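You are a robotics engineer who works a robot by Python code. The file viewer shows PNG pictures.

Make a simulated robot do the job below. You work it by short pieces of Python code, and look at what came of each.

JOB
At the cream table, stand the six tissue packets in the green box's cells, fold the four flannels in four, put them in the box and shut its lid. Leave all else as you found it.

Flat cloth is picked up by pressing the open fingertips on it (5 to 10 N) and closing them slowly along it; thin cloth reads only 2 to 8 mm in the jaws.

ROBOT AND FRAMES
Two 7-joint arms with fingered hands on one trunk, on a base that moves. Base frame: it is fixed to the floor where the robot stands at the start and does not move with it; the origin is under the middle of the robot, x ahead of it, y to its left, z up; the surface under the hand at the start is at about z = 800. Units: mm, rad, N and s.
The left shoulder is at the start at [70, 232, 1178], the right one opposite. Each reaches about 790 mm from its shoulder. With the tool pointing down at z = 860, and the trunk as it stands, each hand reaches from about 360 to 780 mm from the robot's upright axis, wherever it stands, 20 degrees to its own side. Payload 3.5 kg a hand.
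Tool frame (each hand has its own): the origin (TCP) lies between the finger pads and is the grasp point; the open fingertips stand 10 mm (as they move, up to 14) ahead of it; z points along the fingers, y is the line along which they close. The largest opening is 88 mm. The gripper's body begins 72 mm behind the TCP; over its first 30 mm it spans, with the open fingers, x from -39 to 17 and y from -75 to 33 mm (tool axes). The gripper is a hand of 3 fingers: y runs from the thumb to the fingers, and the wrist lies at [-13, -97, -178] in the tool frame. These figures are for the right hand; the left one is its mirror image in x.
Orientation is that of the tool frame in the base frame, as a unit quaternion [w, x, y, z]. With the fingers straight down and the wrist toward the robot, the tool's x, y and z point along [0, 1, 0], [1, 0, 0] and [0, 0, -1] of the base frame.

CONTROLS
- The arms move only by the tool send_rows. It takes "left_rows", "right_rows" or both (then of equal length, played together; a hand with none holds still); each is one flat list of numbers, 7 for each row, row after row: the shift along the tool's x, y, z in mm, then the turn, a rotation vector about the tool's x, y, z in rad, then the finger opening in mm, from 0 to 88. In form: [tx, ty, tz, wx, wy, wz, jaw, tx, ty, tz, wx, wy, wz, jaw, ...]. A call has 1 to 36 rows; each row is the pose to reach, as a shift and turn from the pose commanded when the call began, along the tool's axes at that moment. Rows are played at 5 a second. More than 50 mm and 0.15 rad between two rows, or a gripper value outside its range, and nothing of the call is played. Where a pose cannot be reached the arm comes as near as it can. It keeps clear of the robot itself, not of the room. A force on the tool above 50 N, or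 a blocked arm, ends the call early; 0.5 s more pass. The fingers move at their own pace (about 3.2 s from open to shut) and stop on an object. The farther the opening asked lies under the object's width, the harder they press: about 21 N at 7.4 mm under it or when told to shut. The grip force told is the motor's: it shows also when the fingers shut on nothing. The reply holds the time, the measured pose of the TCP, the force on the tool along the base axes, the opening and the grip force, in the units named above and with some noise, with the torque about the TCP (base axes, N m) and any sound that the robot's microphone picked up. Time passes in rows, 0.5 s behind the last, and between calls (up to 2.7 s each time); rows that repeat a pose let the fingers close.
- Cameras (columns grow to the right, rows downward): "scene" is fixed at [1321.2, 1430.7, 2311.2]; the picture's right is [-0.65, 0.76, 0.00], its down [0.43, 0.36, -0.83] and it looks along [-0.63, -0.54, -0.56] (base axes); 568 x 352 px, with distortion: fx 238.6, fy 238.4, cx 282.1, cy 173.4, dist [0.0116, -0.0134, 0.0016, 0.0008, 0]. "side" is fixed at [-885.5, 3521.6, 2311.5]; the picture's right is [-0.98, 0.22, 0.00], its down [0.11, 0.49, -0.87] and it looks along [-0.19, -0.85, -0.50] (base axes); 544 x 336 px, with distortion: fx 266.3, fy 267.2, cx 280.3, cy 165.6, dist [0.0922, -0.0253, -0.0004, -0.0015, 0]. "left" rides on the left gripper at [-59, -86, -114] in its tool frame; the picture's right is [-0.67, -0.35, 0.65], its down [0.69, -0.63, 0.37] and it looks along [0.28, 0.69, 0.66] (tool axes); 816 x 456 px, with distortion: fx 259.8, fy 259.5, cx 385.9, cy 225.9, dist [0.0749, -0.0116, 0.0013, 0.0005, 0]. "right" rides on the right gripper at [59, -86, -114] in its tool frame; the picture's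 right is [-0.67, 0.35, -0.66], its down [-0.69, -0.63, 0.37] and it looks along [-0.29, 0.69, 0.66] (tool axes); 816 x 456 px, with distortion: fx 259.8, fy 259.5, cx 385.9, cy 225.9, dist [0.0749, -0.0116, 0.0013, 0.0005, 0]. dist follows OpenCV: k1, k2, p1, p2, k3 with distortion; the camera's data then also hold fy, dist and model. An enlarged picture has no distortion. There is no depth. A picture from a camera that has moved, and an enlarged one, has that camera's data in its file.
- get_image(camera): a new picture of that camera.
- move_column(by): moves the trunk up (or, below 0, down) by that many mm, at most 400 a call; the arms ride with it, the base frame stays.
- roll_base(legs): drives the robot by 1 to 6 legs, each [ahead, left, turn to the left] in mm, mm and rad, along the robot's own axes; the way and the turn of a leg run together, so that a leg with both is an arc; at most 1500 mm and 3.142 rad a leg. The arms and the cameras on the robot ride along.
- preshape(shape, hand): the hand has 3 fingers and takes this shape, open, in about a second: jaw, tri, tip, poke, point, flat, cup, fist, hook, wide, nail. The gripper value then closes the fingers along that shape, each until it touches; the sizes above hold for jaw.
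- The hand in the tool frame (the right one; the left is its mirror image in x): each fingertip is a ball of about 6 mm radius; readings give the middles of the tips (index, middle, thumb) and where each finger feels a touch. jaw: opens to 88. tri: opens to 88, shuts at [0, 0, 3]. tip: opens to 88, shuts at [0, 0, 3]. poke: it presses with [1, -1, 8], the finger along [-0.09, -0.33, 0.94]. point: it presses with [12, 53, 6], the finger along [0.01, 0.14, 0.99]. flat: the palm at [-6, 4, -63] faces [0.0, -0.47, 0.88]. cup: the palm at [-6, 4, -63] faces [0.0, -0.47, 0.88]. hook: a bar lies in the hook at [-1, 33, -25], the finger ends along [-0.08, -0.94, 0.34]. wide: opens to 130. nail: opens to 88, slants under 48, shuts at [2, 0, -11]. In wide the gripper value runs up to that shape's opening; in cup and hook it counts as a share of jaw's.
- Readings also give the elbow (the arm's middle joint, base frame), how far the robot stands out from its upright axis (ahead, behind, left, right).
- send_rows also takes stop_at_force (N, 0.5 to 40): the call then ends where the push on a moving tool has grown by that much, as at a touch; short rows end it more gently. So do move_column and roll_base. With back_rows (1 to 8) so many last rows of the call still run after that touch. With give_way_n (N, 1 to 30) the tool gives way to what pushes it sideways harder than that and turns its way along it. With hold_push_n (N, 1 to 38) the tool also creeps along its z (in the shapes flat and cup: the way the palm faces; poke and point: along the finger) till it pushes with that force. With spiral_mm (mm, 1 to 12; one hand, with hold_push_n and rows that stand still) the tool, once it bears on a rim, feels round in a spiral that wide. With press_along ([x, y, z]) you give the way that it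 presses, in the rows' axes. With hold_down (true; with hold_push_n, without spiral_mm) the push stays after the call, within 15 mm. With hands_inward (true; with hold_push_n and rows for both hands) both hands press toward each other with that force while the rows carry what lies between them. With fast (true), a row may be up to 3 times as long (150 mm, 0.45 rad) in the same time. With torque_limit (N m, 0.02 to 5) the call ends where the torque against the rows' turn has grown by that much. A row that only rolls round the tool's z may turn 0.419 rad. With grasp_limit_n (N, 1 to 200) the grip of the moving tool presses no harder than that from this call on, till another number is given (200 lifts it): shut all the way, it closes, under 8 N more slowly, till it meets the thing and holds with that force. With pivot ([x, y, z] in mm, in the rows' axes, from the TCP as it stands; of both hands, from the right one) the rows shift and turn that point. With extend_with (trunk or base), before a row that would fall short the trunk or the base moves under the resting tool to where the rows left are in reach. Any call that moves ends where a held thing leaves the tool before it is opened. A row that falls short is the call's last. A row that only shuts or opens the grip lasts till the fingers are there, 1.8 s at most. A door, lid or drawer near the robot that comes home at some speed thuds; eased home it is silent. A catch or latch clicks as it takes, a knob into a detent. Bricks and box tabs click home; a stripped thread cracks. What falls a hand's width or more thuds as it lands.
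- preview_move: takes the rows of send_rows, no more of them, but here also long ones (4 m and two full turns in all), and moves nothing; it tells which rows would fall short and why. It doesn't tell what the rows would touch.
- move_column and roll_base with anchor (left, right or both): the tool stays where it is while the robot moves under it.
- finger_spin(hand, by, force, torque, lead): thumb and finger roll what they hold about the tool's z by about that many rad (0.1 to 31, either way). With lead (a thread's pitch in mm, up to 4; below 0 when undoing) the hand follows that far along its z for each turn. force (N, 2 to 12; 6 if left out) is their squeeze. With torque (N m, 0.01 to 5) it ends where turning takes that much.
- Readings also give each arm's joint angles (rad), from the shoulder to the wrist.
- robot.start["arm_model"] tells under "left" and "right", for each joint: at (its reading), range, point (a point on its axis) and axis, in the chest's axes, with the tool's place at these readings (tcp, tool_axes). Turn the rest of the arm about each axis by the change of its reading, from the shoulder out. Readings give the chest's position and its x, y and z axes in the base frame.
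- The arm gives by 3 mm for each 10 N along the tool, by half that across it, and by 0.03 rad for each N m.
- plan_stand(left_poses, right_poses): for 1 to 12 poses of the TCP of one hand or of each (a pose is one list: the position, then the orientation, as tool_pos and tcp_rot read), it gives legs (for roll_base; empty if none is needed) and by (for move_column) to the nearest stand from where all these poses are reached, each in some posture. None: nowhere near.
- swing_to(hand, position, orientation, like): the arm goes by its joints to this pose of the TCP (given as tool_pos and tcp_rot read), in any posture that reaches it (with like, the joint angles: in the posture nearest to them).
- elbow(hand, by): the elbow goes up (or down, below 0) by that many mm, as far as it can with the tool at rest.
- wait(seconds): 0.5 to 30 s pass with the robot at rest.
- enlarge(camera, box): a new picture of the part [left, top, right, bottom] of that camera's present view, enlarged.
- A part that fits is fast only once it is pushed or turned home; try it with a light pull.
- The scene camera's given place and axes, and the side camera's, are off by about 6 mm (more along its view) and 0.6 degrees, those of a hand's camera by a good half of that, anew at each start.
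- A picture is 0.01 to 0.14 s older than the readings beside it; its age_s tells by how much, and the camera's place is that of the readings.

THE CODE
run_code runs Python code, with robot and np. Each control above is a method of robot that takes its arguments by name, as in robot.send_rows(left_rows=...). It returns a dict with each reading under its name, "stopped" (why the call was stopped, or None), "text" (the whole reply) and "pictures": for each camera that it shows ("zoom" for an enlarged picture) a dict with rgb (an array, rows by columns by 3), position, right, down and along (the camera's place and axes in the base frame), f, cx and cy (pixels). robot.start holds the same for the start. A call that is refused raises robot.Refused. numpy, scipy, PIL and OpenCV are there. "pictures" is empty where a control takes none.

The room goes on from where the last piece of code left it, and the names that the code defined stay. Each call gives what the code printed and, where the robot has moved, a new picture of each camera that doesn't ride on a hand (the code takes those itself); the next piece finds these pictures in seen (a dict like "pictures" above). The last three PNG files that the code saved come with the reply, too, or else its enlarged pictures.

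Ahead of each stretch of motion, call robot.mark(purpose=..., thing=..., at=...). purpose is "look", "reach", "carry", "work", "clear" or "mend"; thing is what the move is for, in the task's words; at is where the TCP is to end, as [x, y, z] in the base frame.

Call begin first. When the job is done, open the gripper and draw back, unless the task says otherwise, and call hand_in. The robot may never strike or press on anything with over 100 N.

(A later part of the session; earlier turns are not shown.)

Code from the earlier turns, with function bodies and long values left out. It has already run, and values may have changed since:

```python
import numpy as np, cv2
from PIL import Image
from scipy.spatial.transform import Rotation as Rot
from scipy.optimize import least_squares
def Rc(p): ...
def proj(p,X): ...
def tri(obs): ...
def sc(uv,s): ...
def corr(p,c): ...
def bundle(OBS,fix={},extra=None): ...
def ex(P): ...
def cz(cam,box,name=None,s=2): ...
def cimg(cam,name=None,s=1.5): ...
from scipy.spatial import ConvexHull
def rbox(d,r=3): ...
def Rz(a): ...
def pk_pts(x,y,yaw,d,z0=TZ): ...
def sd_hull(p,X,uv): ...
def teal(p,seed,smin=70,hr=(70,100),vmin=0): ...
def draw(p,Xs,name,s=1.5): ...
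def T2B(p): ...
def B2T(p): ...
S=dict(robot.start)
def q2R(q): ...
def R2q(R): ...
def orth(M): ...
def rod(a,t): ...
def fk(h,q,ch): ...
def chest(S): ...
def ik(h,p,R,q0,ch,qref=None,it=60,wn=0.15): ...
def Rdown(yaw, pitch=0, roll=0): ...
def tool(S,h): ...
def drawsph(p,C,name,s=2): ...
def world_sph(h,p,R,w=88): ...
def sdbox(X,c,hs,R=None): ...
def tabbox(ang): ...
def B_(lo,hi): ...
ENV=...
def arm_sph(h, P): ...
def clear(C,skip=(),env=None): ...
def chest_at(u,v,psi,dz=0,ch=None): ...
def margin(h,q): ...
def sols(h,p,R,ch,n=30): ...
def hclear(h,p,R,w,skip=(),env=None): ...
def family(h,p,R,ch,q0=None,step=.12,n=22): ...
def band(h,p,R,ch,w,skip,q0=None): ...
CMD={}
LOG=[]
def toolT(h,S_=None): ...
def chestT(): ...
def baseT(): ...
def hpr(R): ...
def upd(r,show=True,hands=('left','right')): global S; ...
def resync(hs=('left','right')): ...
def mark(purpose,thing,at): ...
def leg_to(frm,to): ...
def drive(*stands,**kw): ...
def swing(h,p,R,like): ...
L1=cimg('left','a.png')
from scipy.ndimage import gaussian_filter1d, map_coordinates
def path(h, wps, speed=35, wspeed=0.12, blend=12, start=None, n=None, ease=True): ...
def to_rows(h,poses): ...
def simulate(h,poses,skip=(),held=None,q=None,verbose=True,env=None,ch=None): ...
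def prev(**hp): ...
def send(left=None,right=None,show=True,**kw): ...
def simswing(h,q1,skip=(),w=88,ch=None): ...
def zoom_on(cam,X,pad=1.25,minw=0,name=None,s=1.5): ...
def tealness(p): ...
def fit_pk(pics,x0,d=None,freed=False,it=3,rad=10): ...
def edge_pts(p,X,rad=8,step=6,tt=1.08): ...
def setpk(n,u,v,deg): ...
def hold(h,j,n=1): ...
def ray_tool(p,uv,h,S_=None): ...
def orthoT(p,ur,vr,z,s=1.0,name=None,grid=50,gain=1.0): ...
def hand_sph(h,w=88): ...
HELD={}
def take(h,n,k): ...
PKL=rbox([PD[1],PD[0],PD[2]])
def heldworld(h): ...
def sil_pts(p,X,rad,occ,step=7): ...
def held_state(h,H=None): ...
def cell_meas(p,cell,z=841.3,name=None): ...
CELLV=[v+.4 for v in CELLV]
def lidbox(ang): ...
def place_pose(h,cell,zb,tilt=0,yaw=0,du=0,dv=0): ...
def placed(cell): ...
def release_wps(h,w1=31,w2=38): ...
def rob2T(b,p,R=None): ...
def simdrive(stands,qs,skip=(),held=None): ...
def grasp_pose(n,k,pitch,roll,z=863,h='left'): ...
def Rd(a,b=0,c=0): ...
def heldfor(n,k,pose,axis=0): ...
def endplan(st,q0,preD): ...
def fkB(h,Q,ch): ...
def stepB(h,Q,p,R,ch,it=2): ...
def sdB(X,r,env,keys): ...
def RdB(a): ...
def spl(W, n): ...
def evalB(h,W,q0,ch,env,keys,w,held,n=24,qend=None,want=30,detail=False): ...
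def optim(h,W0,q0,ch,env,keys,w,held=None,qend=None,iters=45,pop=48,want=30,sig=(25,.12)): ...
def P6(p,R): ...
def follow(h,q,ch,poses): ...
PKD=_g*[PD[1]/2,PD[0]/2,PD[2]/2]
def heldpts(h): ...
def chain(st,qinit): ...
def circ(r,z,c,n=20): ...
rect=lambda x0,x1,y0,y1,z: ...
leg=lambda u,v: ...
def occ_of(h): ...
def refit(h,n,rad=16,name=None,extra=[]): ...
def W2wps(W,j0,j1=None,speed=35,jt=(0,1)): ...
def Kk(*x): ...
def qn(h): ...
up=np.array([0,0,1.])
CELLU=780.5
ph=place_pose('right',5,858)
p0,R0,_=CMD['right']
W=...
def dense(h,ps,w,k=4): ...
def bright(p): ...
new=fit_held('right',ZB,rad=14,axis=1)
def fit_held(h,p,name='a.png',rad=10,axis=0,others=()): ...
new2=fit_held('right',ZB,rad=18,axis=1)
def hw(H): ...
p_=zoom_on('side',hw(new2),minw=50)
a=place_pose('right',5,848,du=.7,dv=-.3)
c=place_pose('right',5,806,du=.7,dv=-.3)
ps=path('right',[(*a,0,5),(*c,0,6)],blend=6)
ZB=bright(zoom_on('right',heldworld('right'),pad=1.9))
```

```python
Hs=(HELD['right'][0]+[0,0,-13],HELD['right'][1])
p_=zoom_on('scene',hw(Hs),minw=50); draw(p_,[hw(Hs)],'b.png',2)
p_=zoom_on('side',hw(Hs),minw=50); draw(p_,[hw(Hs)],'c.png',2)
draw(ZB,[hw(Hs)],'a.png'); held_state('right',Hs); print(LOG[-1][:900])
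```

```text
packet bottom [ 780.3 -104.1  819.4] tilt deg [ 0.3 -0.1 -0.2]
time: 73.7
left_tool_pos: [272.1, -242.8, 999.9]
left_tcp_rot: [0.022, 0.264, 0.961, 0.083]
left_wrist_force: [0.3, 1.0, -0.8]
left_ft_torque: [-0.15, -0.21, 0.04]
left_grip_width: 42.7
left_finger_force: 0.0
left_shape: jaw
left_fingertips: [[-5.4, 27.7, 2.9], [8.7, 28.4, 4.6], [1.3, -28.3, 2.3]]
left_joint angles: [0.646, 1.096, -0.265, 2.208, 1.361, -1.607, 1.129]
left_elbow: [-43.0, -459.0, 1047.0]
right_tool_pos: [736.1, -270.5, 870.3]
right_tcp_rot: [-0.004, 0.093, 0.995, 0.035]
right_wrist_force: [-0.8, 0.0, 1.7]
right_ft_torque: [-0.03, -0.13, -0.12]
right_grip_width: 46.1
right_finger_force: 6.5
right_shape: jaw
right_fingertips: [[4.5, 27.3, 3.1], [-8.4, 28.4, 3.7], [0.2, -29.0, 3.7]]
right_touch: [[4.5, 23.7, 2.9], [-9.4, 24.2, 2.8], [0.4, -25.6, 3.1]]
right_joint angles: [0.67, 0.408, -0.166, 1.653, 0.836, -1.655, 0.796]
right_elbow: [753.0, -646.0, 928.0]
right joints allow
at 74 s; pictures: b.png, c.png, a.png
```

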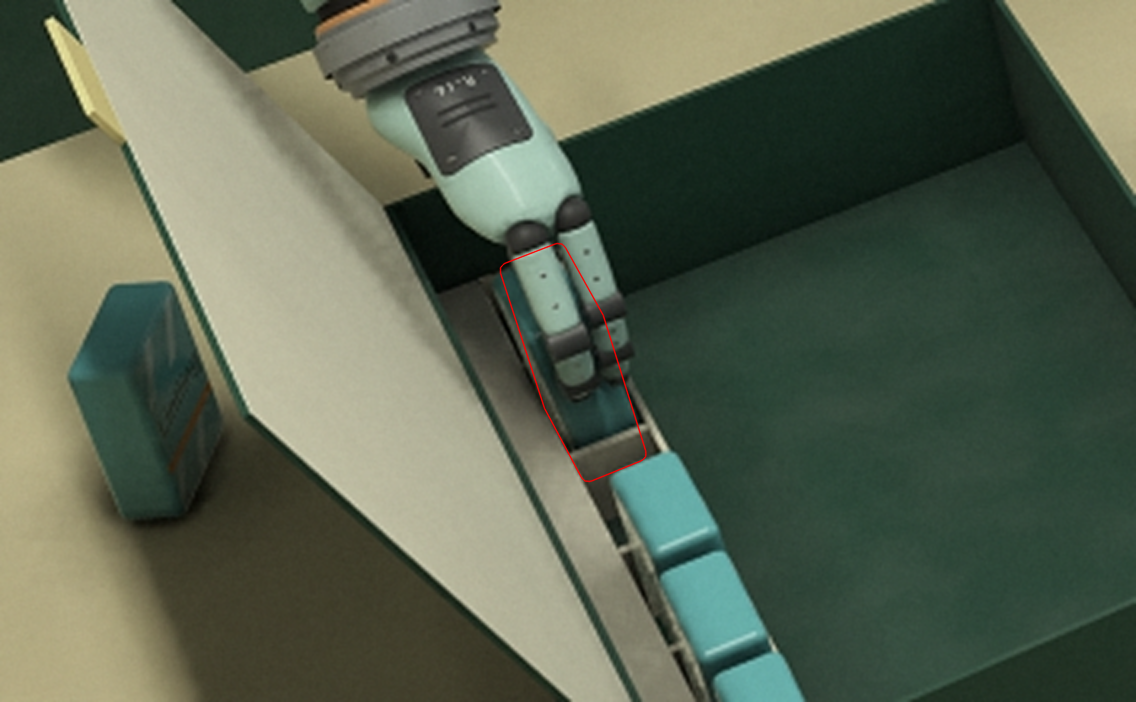

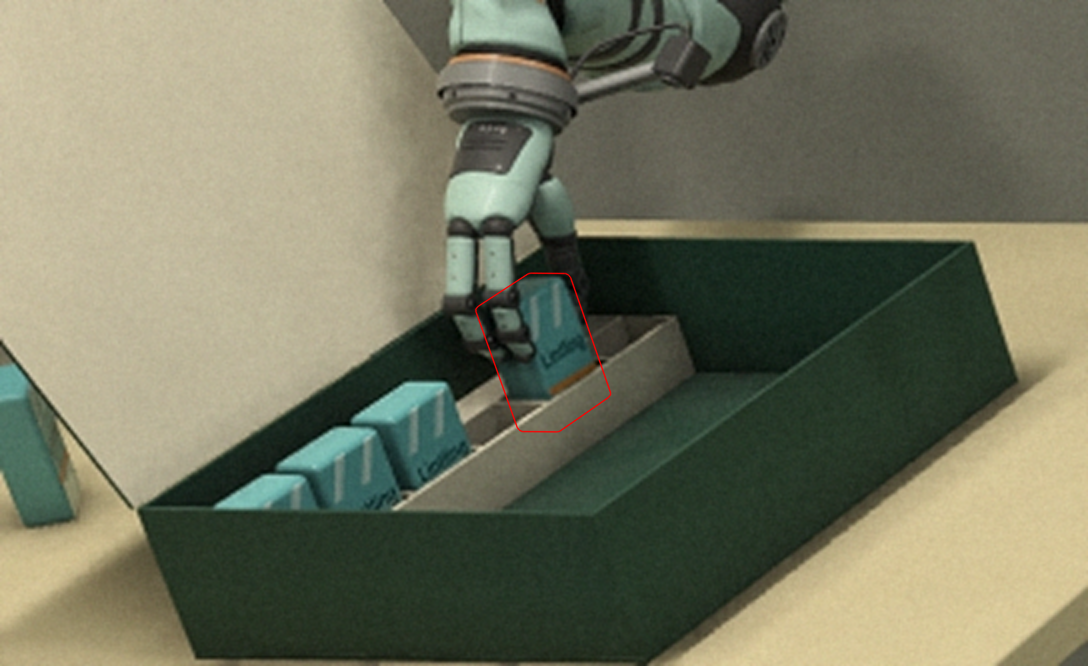

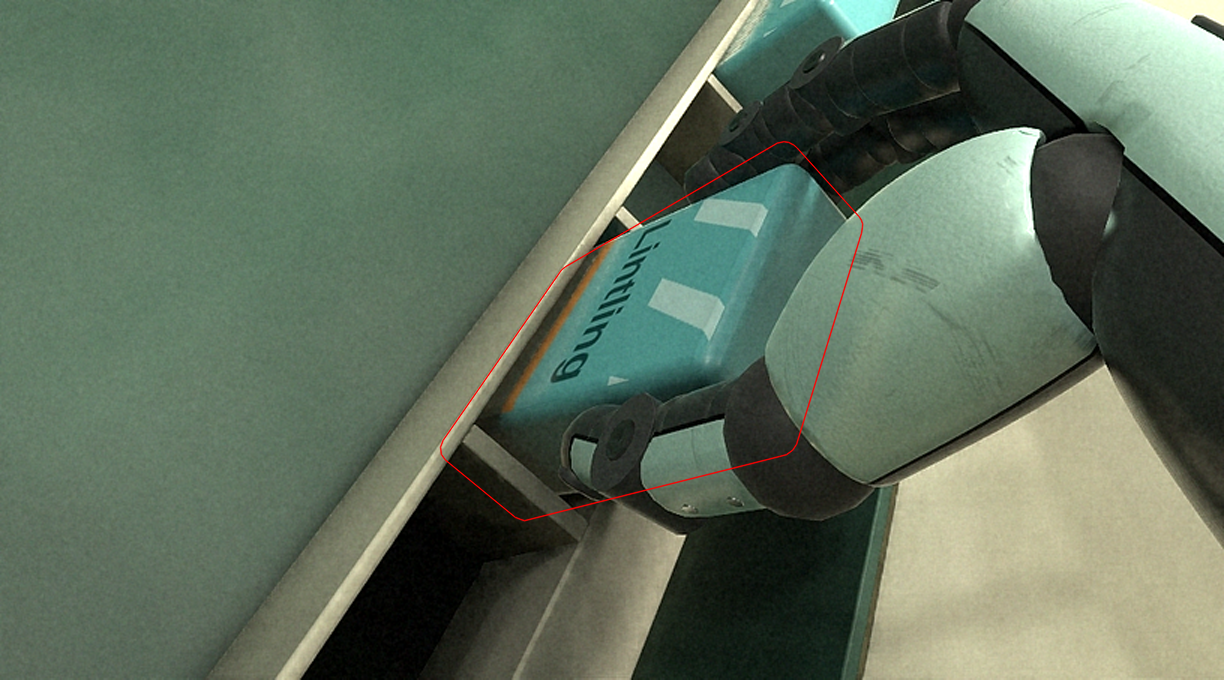

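```python
mark('clear','tissue packet',CMD['right'][0]+up*45)
send(right=hold('right',68,3))
placed(5); X5=T2B(PKL+[CELLU+.5,CELLV[4],843.5])
ZB=bright(zoom_on('right',X5,pad=1.9)); draw(ZB,[X5],'a.png')
p_=zoom_on('side',X5,minw=50); draw(p_,[X5],'c.png',2)
```

```text
t 75.3 stopped: None | base [ 529.268 -688.292    1.511] chest z 1154.9
   left_mean force : [0.35, 1.03, -0.85]
   right_mean force : [-0.68, 0.49, 1.26]
   right joints allow a turn about the tool's z of : [2.269, -1.92]
  right [ 777.9 -102.6  869.8] [91.9  4.   0.8] w 68.7 gf 0.1 F [-0.7  0.6  1.1] q [ 0.67  0.41 -0.17  1.65  0.84 -1.65  0.79] el [ 876. -466.  928.]
   off target [-0.7 -0.5 -0.1] [ 0.006 -0.001 -0.003]
at 75 s; pictures: scene, side, a.png, c.png
```

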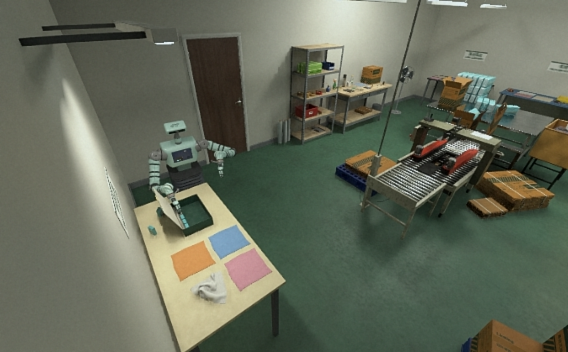

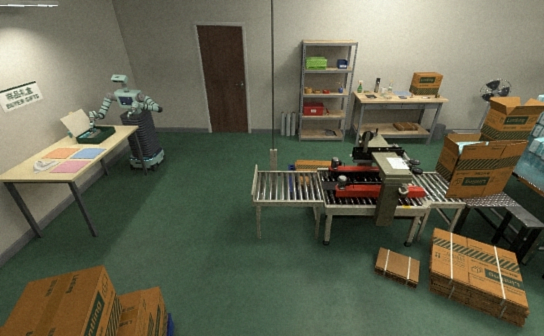

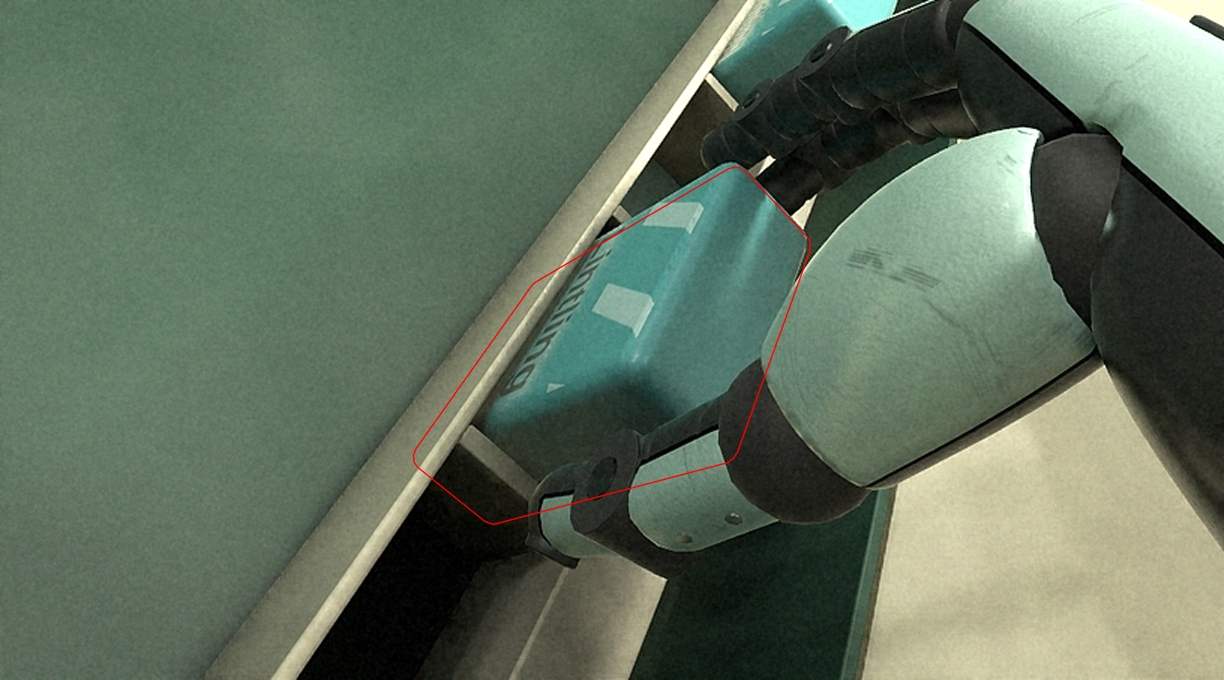

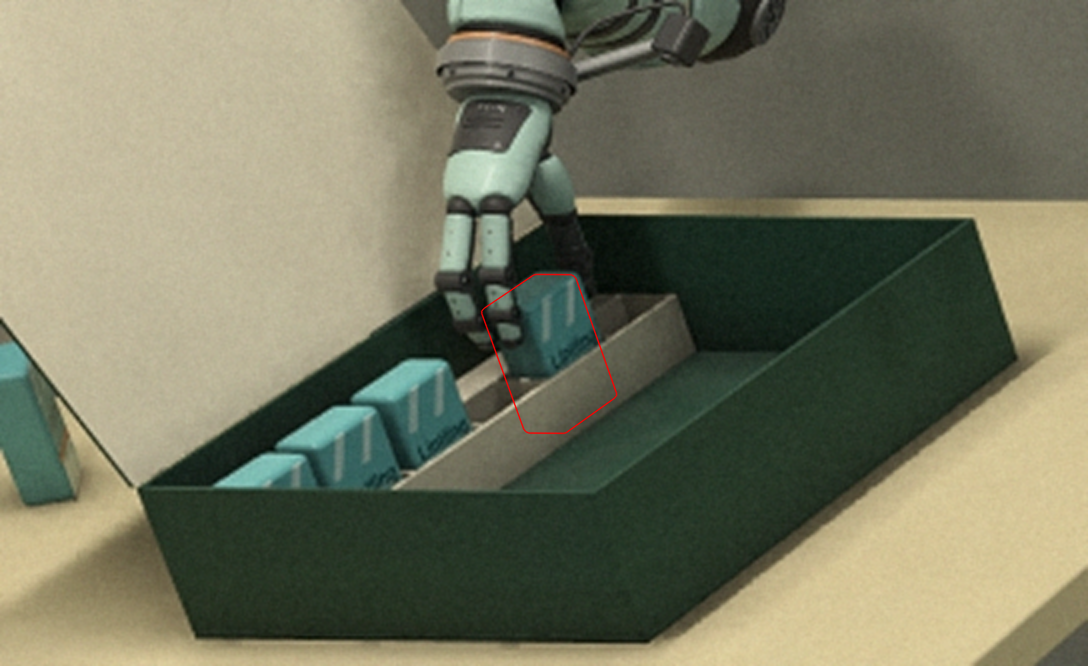

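```python
p0,R0,_=CMD['right']
gF=grasp_pose('F',-90,13,28,h='right')
q=follow('right',qn('right'),chestT(),[(p0+up*35,R0)])
W,q=optim('right',[P6(p0+up*35,R0),[800,-250,950,85,0,5],[960,-250,950,60,0,15],[1020,-110,930,40,8,25],P6(gF[0]+[0,-6,34],gF[1])],q,chestT(),ENV,Kk(),56,qend=np.array([925,-435,975]),iters=70)
print(W.round(),q.round(2))
ps=path('right',[(p0+up*35,R0,68,18)]+W2wps(W,68,44,28,(0,.5)))
dp=dense('right',ps,None); simulate('right',dp[10:],('table',),q=follow('right',qn('right'),chestT(),[d[:2] for d in dp[:10]])); prev(right=ps); print(len(ps))
```

```text
cost 21.8 hand 14 (mid 29) arm 32 held None margin [1.38 0.84 2.27 0.22 1.27 0.86 1.48] err 0.0 el [ 920. -443.  976.] maxel 982
[[ 779. -102.  905.   92.    4.    1.]
 [ 806. -271.  947.  101.    7.   13.]
 [ 929. -244.  923.   73.   -9.   20.]
 [1017. -116.  936.   46.   -8.   22.]
 [1018.  -16.  900.   30.   13.   28.]] [ 0.79  0.59 -0.    1.14  0.33 -1.15  1.52]
sim right: n=90 hand (16.0, 'F', 2, 89) arm (31.8, 'lid', 10, 89) held (1000000000.0,) ikerr 0.0 margin 0.23 q [ 0.79  0.6  -0.02  1.14  0.34 -1.15  1.53] el [ 922. -443.  978.]
preview: every row is in reach 
25
at 75 s; pictures: scene, side
```

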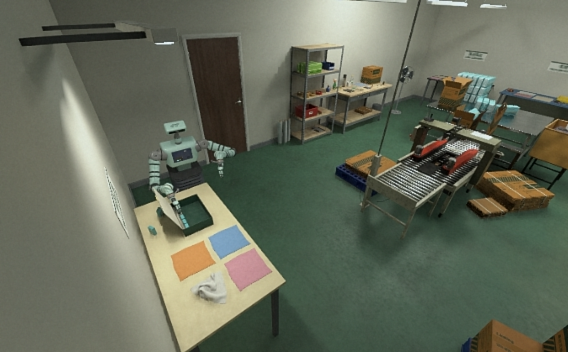

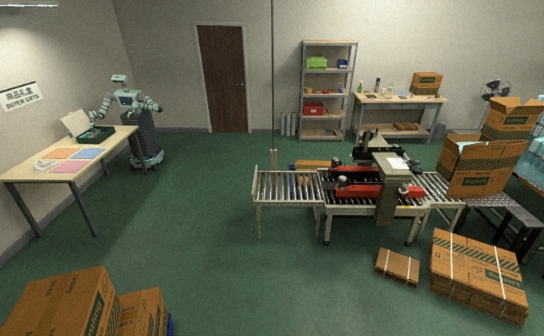

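```python
mark('reach','far tissue packet',gF[0])
send(right=ps)
fF=refit('right','F',rad=22,name='a.png')
```

```text
t 80.9 stopped: None | base [ 529.268 -688.292    1.511] chest z 1155.3
   right joints allow a turn about the tool's z of : [1.047, -0.873]
  right [1017.6  -16.5  901.1] [29.4 13.1 28. ] w 44.0 gf 0.1 F [ 0.5 -1.   0.4] q [ 0.78  0.59 -0.    1.17  0.33 -1.17  1.53] el [ 923. -446.  975.]
   off target [ 0.1 -0.5  1.2] [ 0.001 -0.001 -0.004]
F refit [1018.4   -9.5] 119.6 was [1017.6   -9.3] 119.6 n 95 med 0.1
at 81 s; pictures: scene, side, a.png
```

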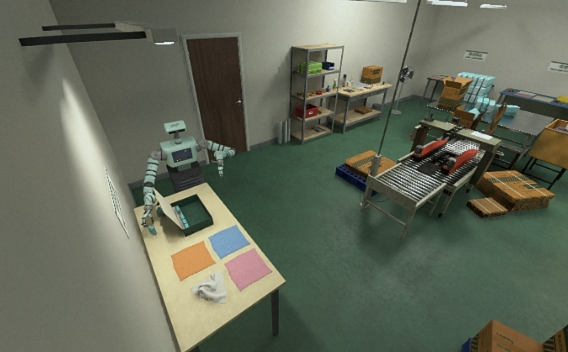

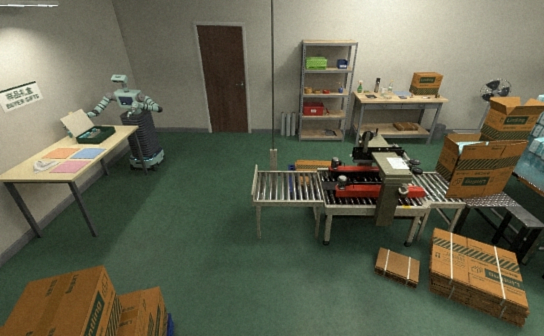

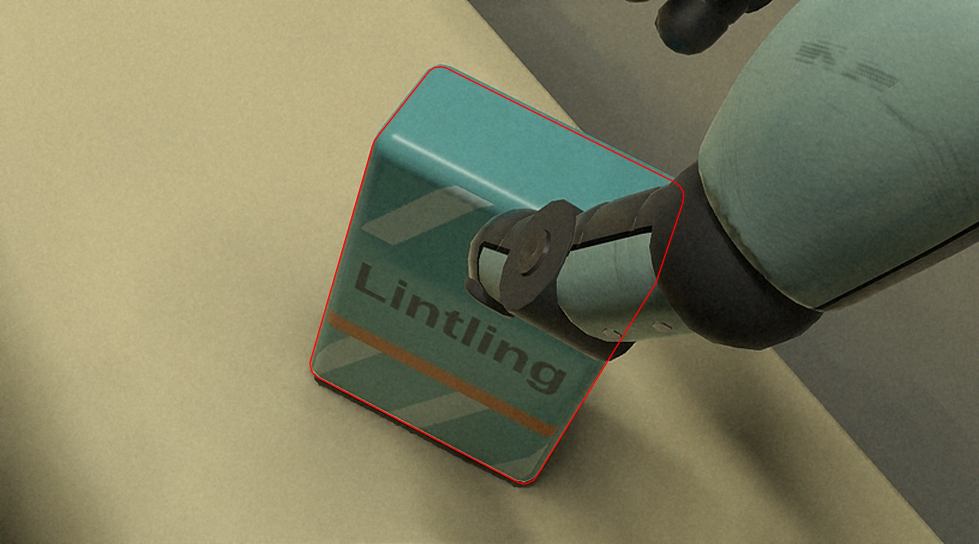

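```python
setpk('F',*fF); gF=grasp_pose('F',-90,13,28,z=861.5,h='right')
ps=path('right',[(gF[0]+[0,-1,22],gF[1],44,10),(gF[0],gF[1],42,10)],blend=8)
simulate('right',ps,'F'); send(right=ps+[(gF[0],gF[1],0)]*2,grasp_limit_n=6)
HELD['right']=heldfor('F',-90,toolT('right')); ENV.pop('F')
ZB=bright(zoom_on('right',heldworld('right'),pad=1.9)); new=fit_held('right',ZB,rad=14); HELD['right']=new
ph=place_pose('right',4,858,2); p0,R0,_=CMD['right']
q=follow('right',qn('right'),chestT(),[(p0+up*14,R0)])
ENV['p5']=(np.array([CELLU,CELLV[4],843.5]),np.array([13.3,27.8,38.2]),None)
mid=ph[0]+[-2,0,48]
W,q=optim('right',[P6(p0+up*14,R0),[1020,-130,940,43,3,16],[950,-250,980,46,-3,18],[780,-240,985,45,-10,30],[765,-110,985,15,5,32],P6(mid,ph[1])],q,chestT(),ENV,Kk(),22,heldpts('right'),iters=80)
print(W.round(),q.round(2))
ps=path('right',[(p0+up*14,R0,0,12)]+W2wps(W,0,0,27)+[(*ph,0,14)])
dp=dense('right',ps,21); simulate('right',dp[10:],('table','p3','p5','ins'),heldpts('right'),q=follow('right',qn('right'),chestT(),[d[:2] for d in dp[:10]])); prev(right=ps); print(len(ps))
print([round(clear(np.c_[heldpts('right')@R.T+p,np.zeros(len(PKD))],('table',))[0]) for p,R,_ in dp[-36:]])
```

```text
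sim right: n=5 hand (24.7, 'lid', 21, 0) arm (33.5, 'lid', 10, 0) held (1000000000.0,) ikerr 0.0 margin 0.97 q [ 0.79  0.57 -0.05  1.02  0.26 -1.01  1.53] el [ 915. -440.  975.]
t 83.7 stopped: None | base [ 529.268 -688.292    1.511] chest z 1155.3
   left_mean force : [0.39, 1.81, -0.13]
   right_mean force : [0.34, 0.8, 3.1]
   right_touch : [[5.2, 11.5, 3.4], [-9.2, 10.1, 1.9], [0.2, -13.0, 3.4]]
   right joints allow a turn about the tool's z of : [0.873, -0.698]
  right [1018.6  -10.7  865.1] [29.4 13.  27.9] w 20.6 gf 6.2 F [0.1 0.7 3.1] q [ 0.78  0.57 -0.04  1.05  0.26 -1.03  1.54] el [ 916. -444.  973.]
   off target [ 0.4 -0.5  0.7] [-0.001 -0.    -0.004]
held change mm [ 0.3 -0.5 -0.4] deg [-1.3  0.5 -3. ] n 55 med 0.06
  cost 23.5 hand 29 (mid 29) arm 45 held 18 margin [1.38 0.51 2.29 0.21 1.43 0.52 0.32] err 0.1 el [ 760. -376. 1000.] maxel 961
[[1018.  -10.  878.   30.   13.   28.]
 [1019. -144.  902.   36.    2.   23.]
 [ 912. -263.  911.   52.   -8.   21.]
 [ 756. -238.  956.   61.  -11.   37.]
 [ 769. -108.  988.   31.    3.   34.]
 [ 776.  -42.  968.   -2.   12.   28.]] [ 1.09  0.11 -0.24  1.17  0.25 -2.34  2.69]
sim right: n=130 hand (15.3, 'lid', 10, 129) arm (44.6, 'lid', 10, 0) held (13.1, 'E', 14, 37) ikerr 0.0 margin 0.21 q [ 1.04  0.14 -0.34  1.11  0.26 -2.24  2.75] el [ 769. -384.  988.]
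preview: every row is in reach 
35
[40, 39, 38, 37, 36, 35, 34, 33, 33, 32, 32, 32, 31, 31, 31, 30, 28, 26, 24, 23, 20, 17, 15, 12, 10, 8, 7, 7, 7, 7, 7, 7, 7, 7, 7, 7]
at 84 s; pictures: scene, side, a.png
```

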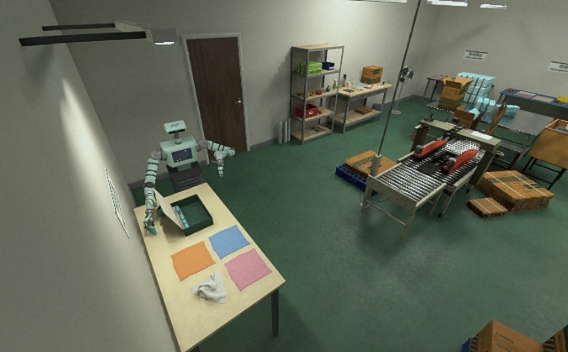

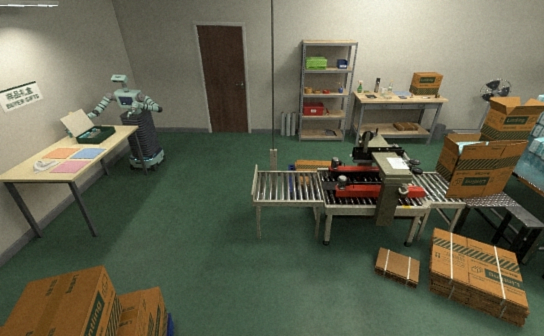

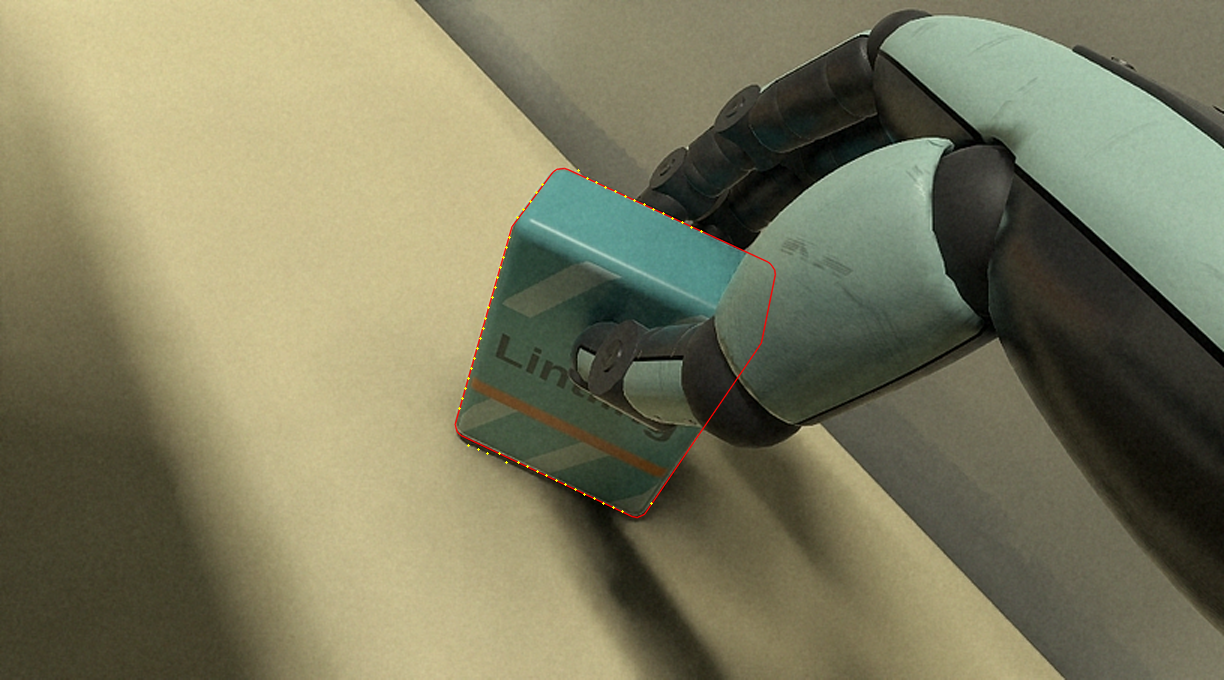

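```python
env=dict(ENV); env['E']=(ENV['E'][0],ENV['E'][1]+[15,15,15],ENV['E'][2]); env['br']=(ENV['br'][0],ENV['br'][1]+[5,5,8],None)
ph=place_pose('right',4,893,2)
q=follow('right',qn('right'),chestT(),[(p0+up*14,R0)])
W,q=optim('right',[P6(p0+up*14,R0),[1020,-130,950,43,3,16],[950,-250,985,46,-3,18],[780,-240,990,45,-10,30],[765,-110,990,20,5,32],P6(*ph)],q,chestT(),env,Kk(),22,heldpts('right'),iters=80)
print(W.round(),q.round(2))
ps=path('right',[(p0+up*14,R0,0,12)]+W2wps(W,0,0,27))
dp=dense('right',ps,21); simulate('right',dp[10:],('table','p3','p5','ins'),heldpts('right'),q=follow('right',qn('right'),chestT(),[d[:2] for d in dp[:10]])); r=prev(right=ps); print(len(ps))
cl=[round(clear(np.c_[heldpts('right')@R.T+p,np.zeros(len(PKD))],('table',))[0]) for p,R,_ in dp]; print(cl)
if min(cl)>=11 and 'every row' in r['text']:
    mark('carry','tissue packet',place_pose('right',4,806)[0])
    send(right=ps)
    ZB=bright(zoom_on('right',heldworld('right'),pad=2.3)); new=fit_held('right',ZB,rad=14); held_state('right',new); cell_meas(ZB,4); print(S['right_fingertips'])
```

```text
cost 25.0 hand 28 (mid 29) arm 44 held 18 margin [1.41 0.51 2.17 0.21 1.3  0.55 0.32] err 0.1 el [ 761. -379.  995.] maxel 973
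[[1018.  -10.  878.   30.   13.   28.]
 [1029. -126.  935.   34.    4.   28.]
 [ 960. -233.  975.   44.   -3.   30.]
 [ 788. -258.  965.   63.  -13.   38.]
 [ 766. -118.  995.   35.    3.   38.]
 [ 778.  -42.  955.   -2.   12.   28.]] [ 1.07  0.11 -0.25  1.16  0.23 -2.31  2.69]
sim right: n=114 hand (25.6, 'lid', 5, 59) arm (44.7, 'lid', 10, 0) held (23.3, 'bb', 10, 113) ikerr 0.0 margin 0.21 q [ 1.08  0.13 -0.28  1.15  0.27 -2.32  2.71] el [ 764. -378.  996.]
preview: every row is in reach 
31
[68, 68, 68, 68, 67, 67, 67, 67, 66, 66, 65, 64, 64, 64, 63, 63, 62, 62, 62, 62, 62, 63, 63, 63, 64, 65, 66, 67, 68, 66, 62, 57, 52, 48, 44, 42, 39, 37, 37, 38, 38, 38, 38, 37, 36, 35, 35, 35, 34, 34, 34, 35, 36, 39, 42, 46, 50, 54, 54, 54, 54, 55, 57, 59, 61, 63, 64, 64, 63, 62, 62, 61, 57, 54, 51, 48, 43, 38, 35, 32, 31, 29, 28, 27, 26, 26, 27, 30, 34, 37, 40, 43, 47, 46, 46, 45, 45, 45, 45, 46, 45, 45, 44, 44, 42, 41, 40, 39, 38, 36, 35, 33, 31, 29, 27, 25, 23, 20, 18, 16, 15, 14, 14, 13]
t 90.4 stopped: None | base [ 529.268 -688.292    1.511] chest z 1155.1
   right_touch : [[5.3, 11.2, 2.9], [-9.4, 10.1, 2.6], [0.3, -13.0, 2.6]]
   right joints allow a turn about the tool's z of : [0.524, -2.443]
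  right [776.8 -42.1 956. ] [-2.1 12.8 28.1] w 18.3 gf 5.9 F [ 1.5 -0.6  1.6] q [ 1.07  0.13 -0.28  1.18  0.27 -2.34  2.71] el [ 766. -381.  994.]
   off target [-0.8 -0.5  0.6] [ 0.003 -0.006  0.004]
held change mm [-0.2 -0.2 -0.7] deg [ 1.3 -2.8  2.6] n 47 med 0.06
packet bottom [776.1 -43.7 894. ] tilt deg [-2.2  0.2 -1.9]
cell 4 u edges [(801.1, 1), (796.1, -1), (766.9, 1), (764.1, -1)] v edges [(-8.0, 1), (-11.9, -1), (-70.1, 1), (-73.9, -1)]
[[4.7, 14.4, 2.8], [-9.2, 14.7, 2.7], [0.0, -17.4, 3.4]]
at 90 s; pictures: scene, side, a.png
```

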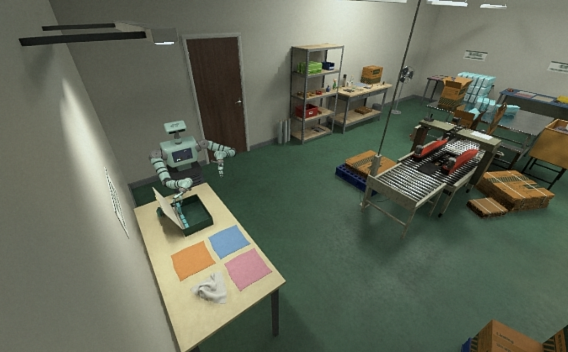

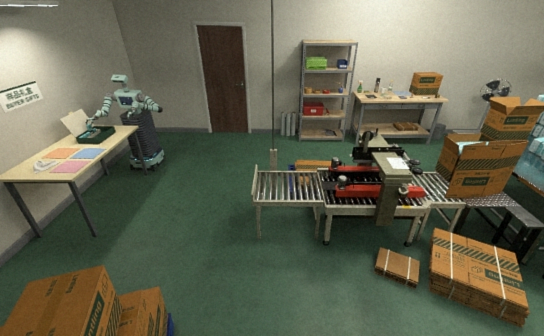

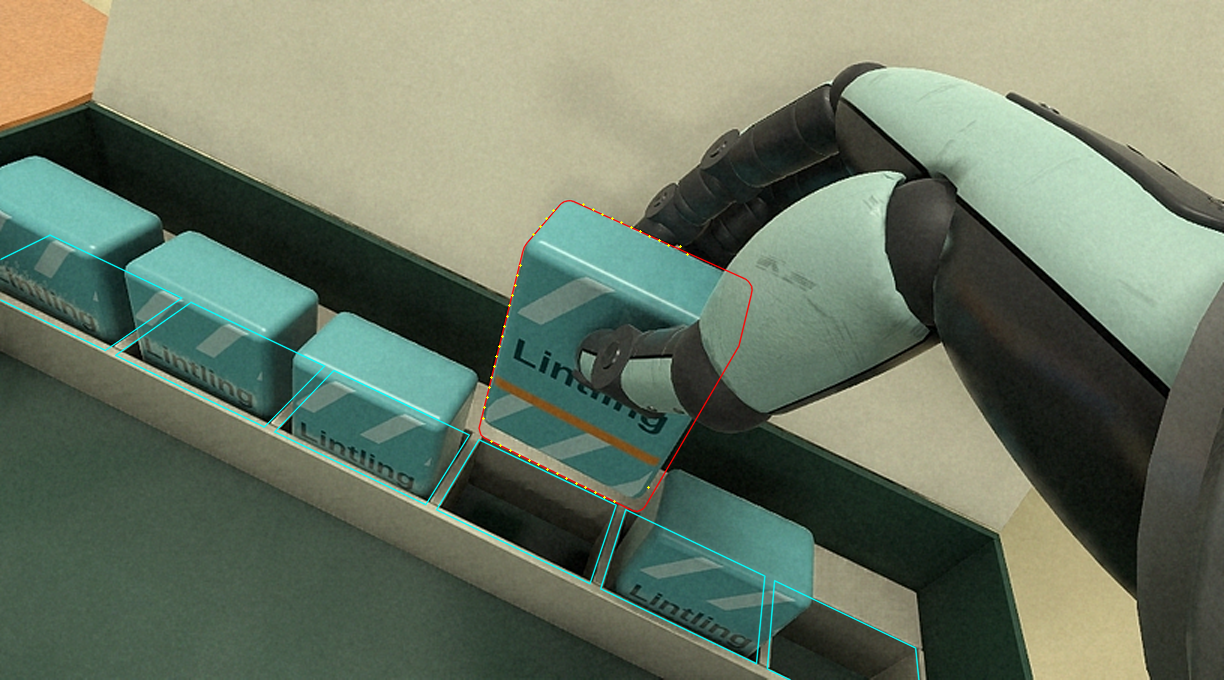

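```python
def sil_pts(p,X,rad,occ,step=7):
    f=cv2.GaussianBlur(p['rgb'].astype(np.float32),(0,0),0.8); uv=proj(p,X); hv=uv[ConvexHull(uv).vertices]; H,W=f.shape[:2]; out=[]
    ouv=proj(p,occ[:,:3]); orad=occ[:,3]*p['f']/((occ[:,:3]-p['position'])@Rc(p)[2])
    for a,b in zip(hv,np.roll(hv,-1,0)):
        L=np.linalg.norm(b-a)
        if L<3*step: continue
        d=(b-a)/L; n=np.array([d[1],-d[0]])
        if n@(a-uv.mean(0))<0: n=-n
        for s_ in np.arange(step,L-step/2,step):
            c=a+d*s_
            if (np.linalg.norm(ouv-c,axis=1)<orad).any(): continue
            o=np.arange(-rad-3,rad+3.01,.25); pts=c+o[:,None]*n
            if pts.min()<3 or pts[:,0].max()>W-4 or pts[:,1].max()>H-4: continue
            prof=np.stack([np.mean([map_coordinates(f[...,k],[pts[:,1]+d[1]*e,pts[:,0]+d[0]*e],order=1) for e in(-2,0,2)],0) for k in range(3)],1)
            g=np.linalg.norm(np.gradient(gaussian_filter1d(prof,2,axis=0),axis=0),axis=1)*4; g[:12]=0; g[-12:]=0
            ins=np.roll(prof,11,0); g[(ins[:,1]+ins[:,2])/(2*ins[:,0]+1)<1.03]=0
            i=g.argmax()
            if i<=12 or i>=len(g)-13 or g[i]<2.5: continue
            out.append(pts[i])
    return np.array(out).reshape(-1,2)
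new=fit_held('right',ZB,rad=14); held_state('right',new)
```

```text
held change mm [-0.2 -0.4 -0.7] deg [-2.3 -1.6  1.1] n 45 med 0.06
packet bottom [780.3 -42.5 894.1] tilt deg [-1.1 -3.8 -2. ]
at 90 s; pictures: a.png
```

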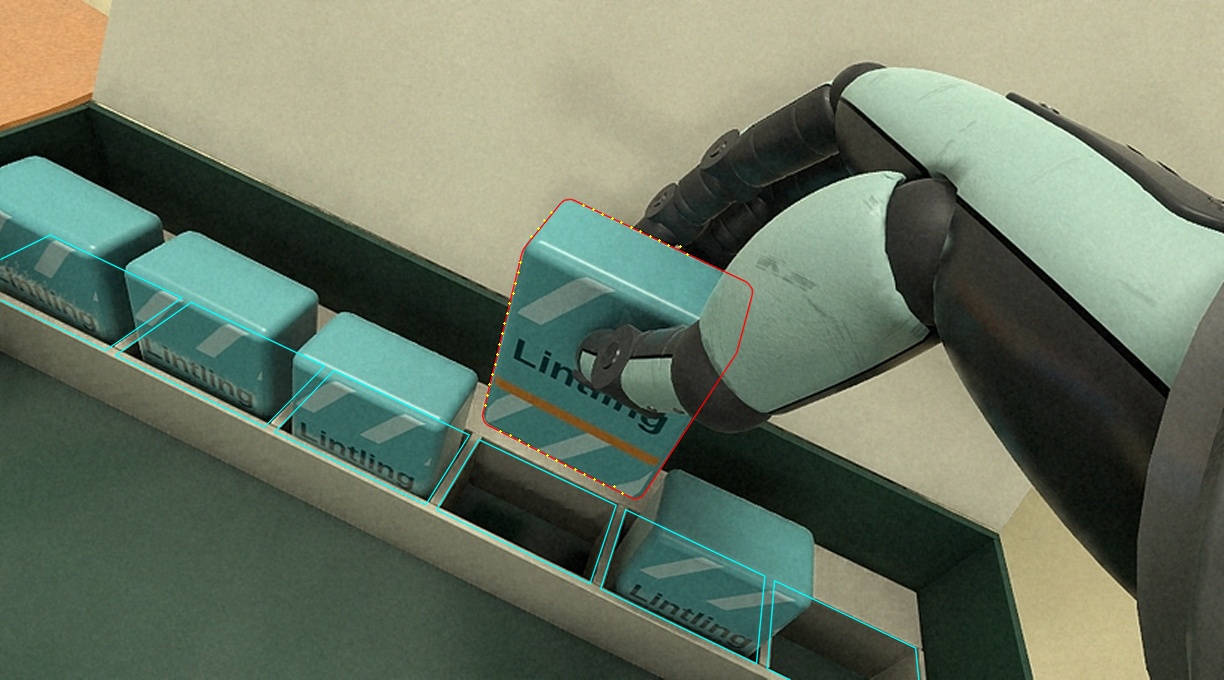

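```python
HELD['right']=new; kw=dict(du=1.4,dv=-.2)
a0=place_pose('right',4,884,2,**kw); a=place_pose('right',4,848,2,**kw); b=place_pose('right',4,826,2,**kw); c=place_pose('right',4,807.5,4,**kw)
ps=path('right',[(*a0,0,5),(*a,0,6),(*b,0,5),(*c,0,5)],blend=6)
simulate('right',[(p,R,21) for p,R,_ in ps]); prev(right=ps)
r=send(right=ps,stop_at_force=5)
ZB=bright(zoom_on('right',heldworld('right'),pad=2.3)); draw(ZB,[heldworld('right')],'a.png'); print(S['right_fingertips'])
```

```text
sim right: n=17 hand (-4.7, 'bb', 10, 16) arm (54.9, 'br', 9, 16) held (1000000000.0,) ikerr 0.0 margin 0.24 q [ 0.98  0.17 -0.44  1.06  0.22 -2.08  2.76] el [ 779. -395.  973.]
preview: every row is in reach 
t 94.4 stopped: None | base [ 529.268 -688.292    1.511] chest z 1155.0
   right_touch : [[5.6, 11.4, 3.0], [-9.0, 11.8, 3.4], [-1.5, -11.6, 2.9]]
   right joints allow a turn about the tool's z of : [0.524, -4.189]
  right [778.2 -41.7 869.8] [-0.2 13.  29.1] w 18.3 gf 6.3 F [-0.5  1.1  0.6] q [ 0.98  0.16 -0.43  1.08  0.22 -2.1   2.76] el [ 780. -398.  970.]
   off target [-1.2 -0.4  0.4] [ 0.    -0.002  0.001]
[[4.7, 14.4, 2.8], [-9.2, 16.0, 2.9], [-1.0, -16.5, 3.4]]
at 94 s; pictures: scene, side, a.png
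```

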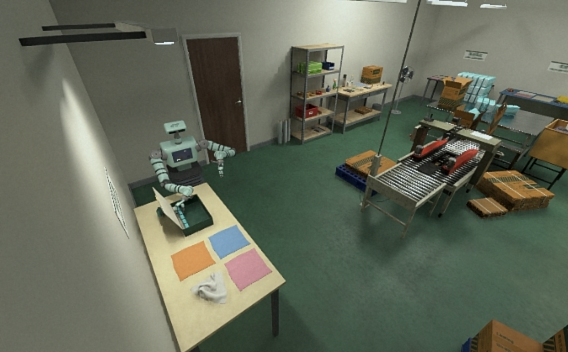

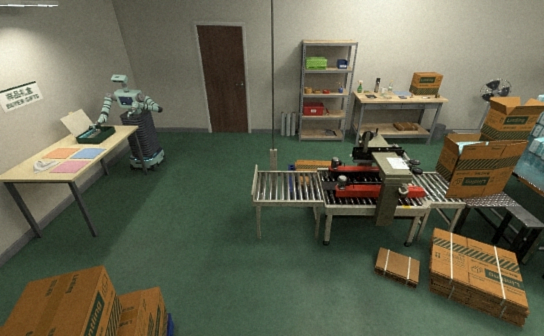

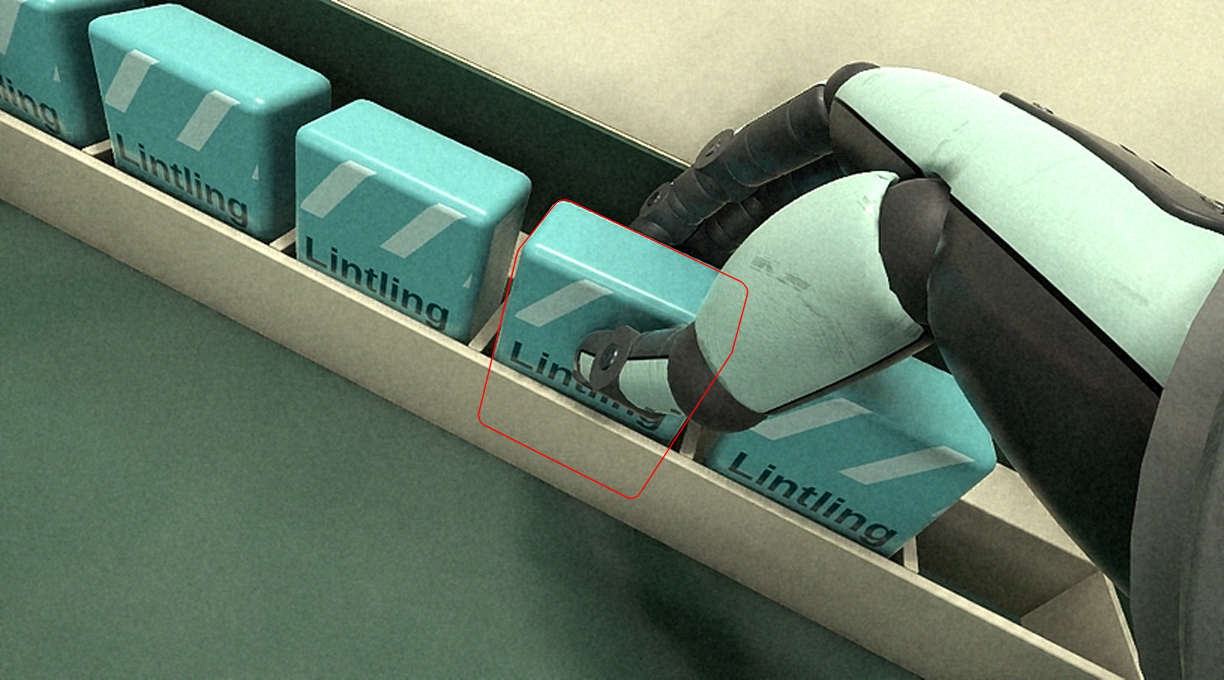

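```python
placed(4); p0,R0,_=CMD['right']
gE=grasp_pose('E',90,14,6,z=862,h='right')
q=follow('right',qn('right'),chestT(),[(p0+up*42,R0)])
env=dict(ENV); env['br']=(ENV['br'][0],ENV['br'][1]+[0,3,5],None)
W,q=optim('right',[P6(p0+up*42,R0),[760,-200,950,40,0,20],[860,-280,940,95,0,0],P6(gE[0]+up*36,gE[1])],q,chestT(),env,Kk(),44,iters=70)
print(W.round(),q.round(2))
rel=path('right',[(p0+[0.5,0,10],R0,32,8),(p0+[0,0,42],R0,38,18)]+W2wps(W,38,44,28),start=(p0,R0,28))
dp=dense('right',rel,None); simulate('right',dp[12:],('table',),q=follow('right',qn('right'),chestT(),[d[:2] for d in dp[:12]])); r=prev(right=rel); print(len(rel))
```

```text
cost 24.0 hand 7 (mid 28) arm 31 held None margin [1.49 0.59 1.98 0.3  0.76 0.32 0.41] err 0.1 el [ 909. -470.  943.] maxel 919
[[ 779.  -41.  911.   -0.   13.   29.]
 [ 740. -159.  949.   58.   -2.   13.]
 [ 836. -293.  924.  113.   -3.   12.]
 [ 918. -201.  901.  149.   14.    6.]] [ 0.68  0.47  0.58  1.35  2.1  -2.55 -0.11]
sim right: n=96 hand (6.2, 'lid', 10, 0) arm (30.9, 'wall', 10, 95) held (1000000000.0,) ikerr 0.0 margin 0.29 q [ 0.68  0.47  0.58  1.35  2.1  -2.55 -0.11] el [ 909. -470.  943.]
preview: every row is in reach 
27
at 94 s; pictures: scene, side
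```

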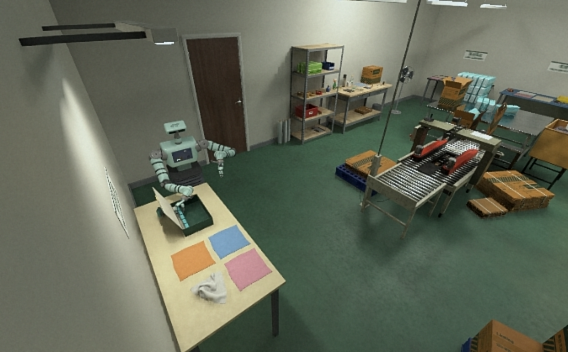

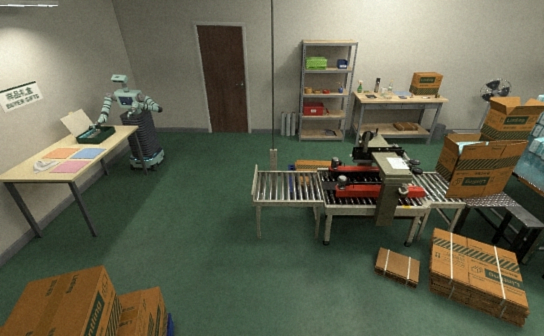

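```python
Zw=cz('side',[0,70,60,125],'a.png'); Zw2=cz('scene',[90,160,150,245],'b.png')
print(clear(world_sph('right',gE[0],gE[1],44),('E','table')))
```

```text
(10.3, 'wall', 20)
at 94 s; pictures: a.png, b.png
```

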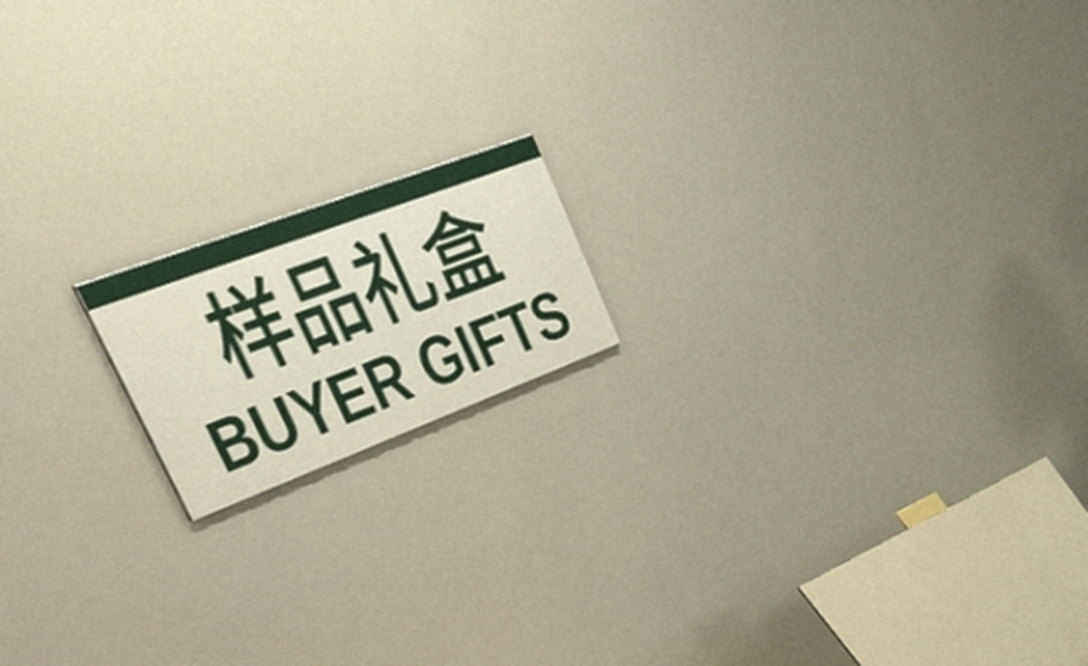

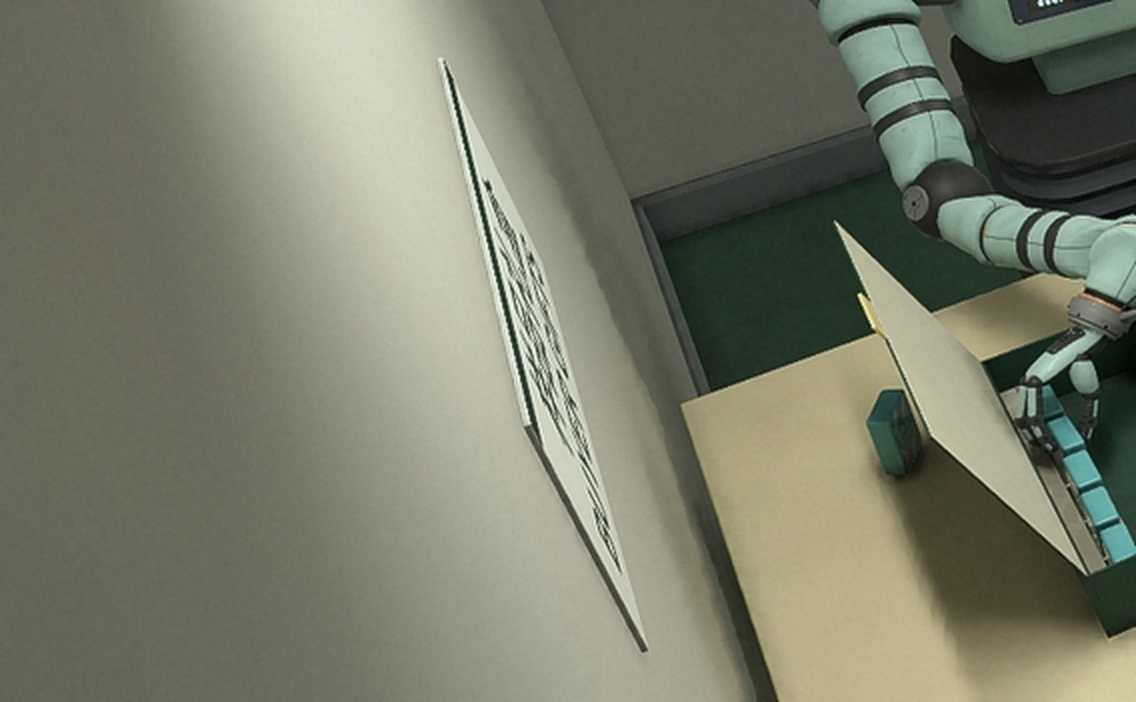

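```python
X,e=tri([(Zw,sc((194,520),2)),(Zw2,sc((647,649),2)),(L1,sc((210,292),1.5))]); print(B2T(X),e)
X2,e=tri([(Zw,sc((532,135),2)),(Zw2,sc((445,59),2))]); print(B2T(X2),e)
X3,e=tri([(Zw,sc((75,286),2)),(Zw2,sc((531,425),2))]); print(B2T(X3),e)
```

```text
[1117.302  510.752 1303.   ] [1.2 0.8 1. ]
[1117.39    12.842 1500.7  ] [0.5 0.5]
[1117.323  511.576 1501.2  ] [0.7 0.7]
at 94 s; pictures: none, as the robot has not moved
```

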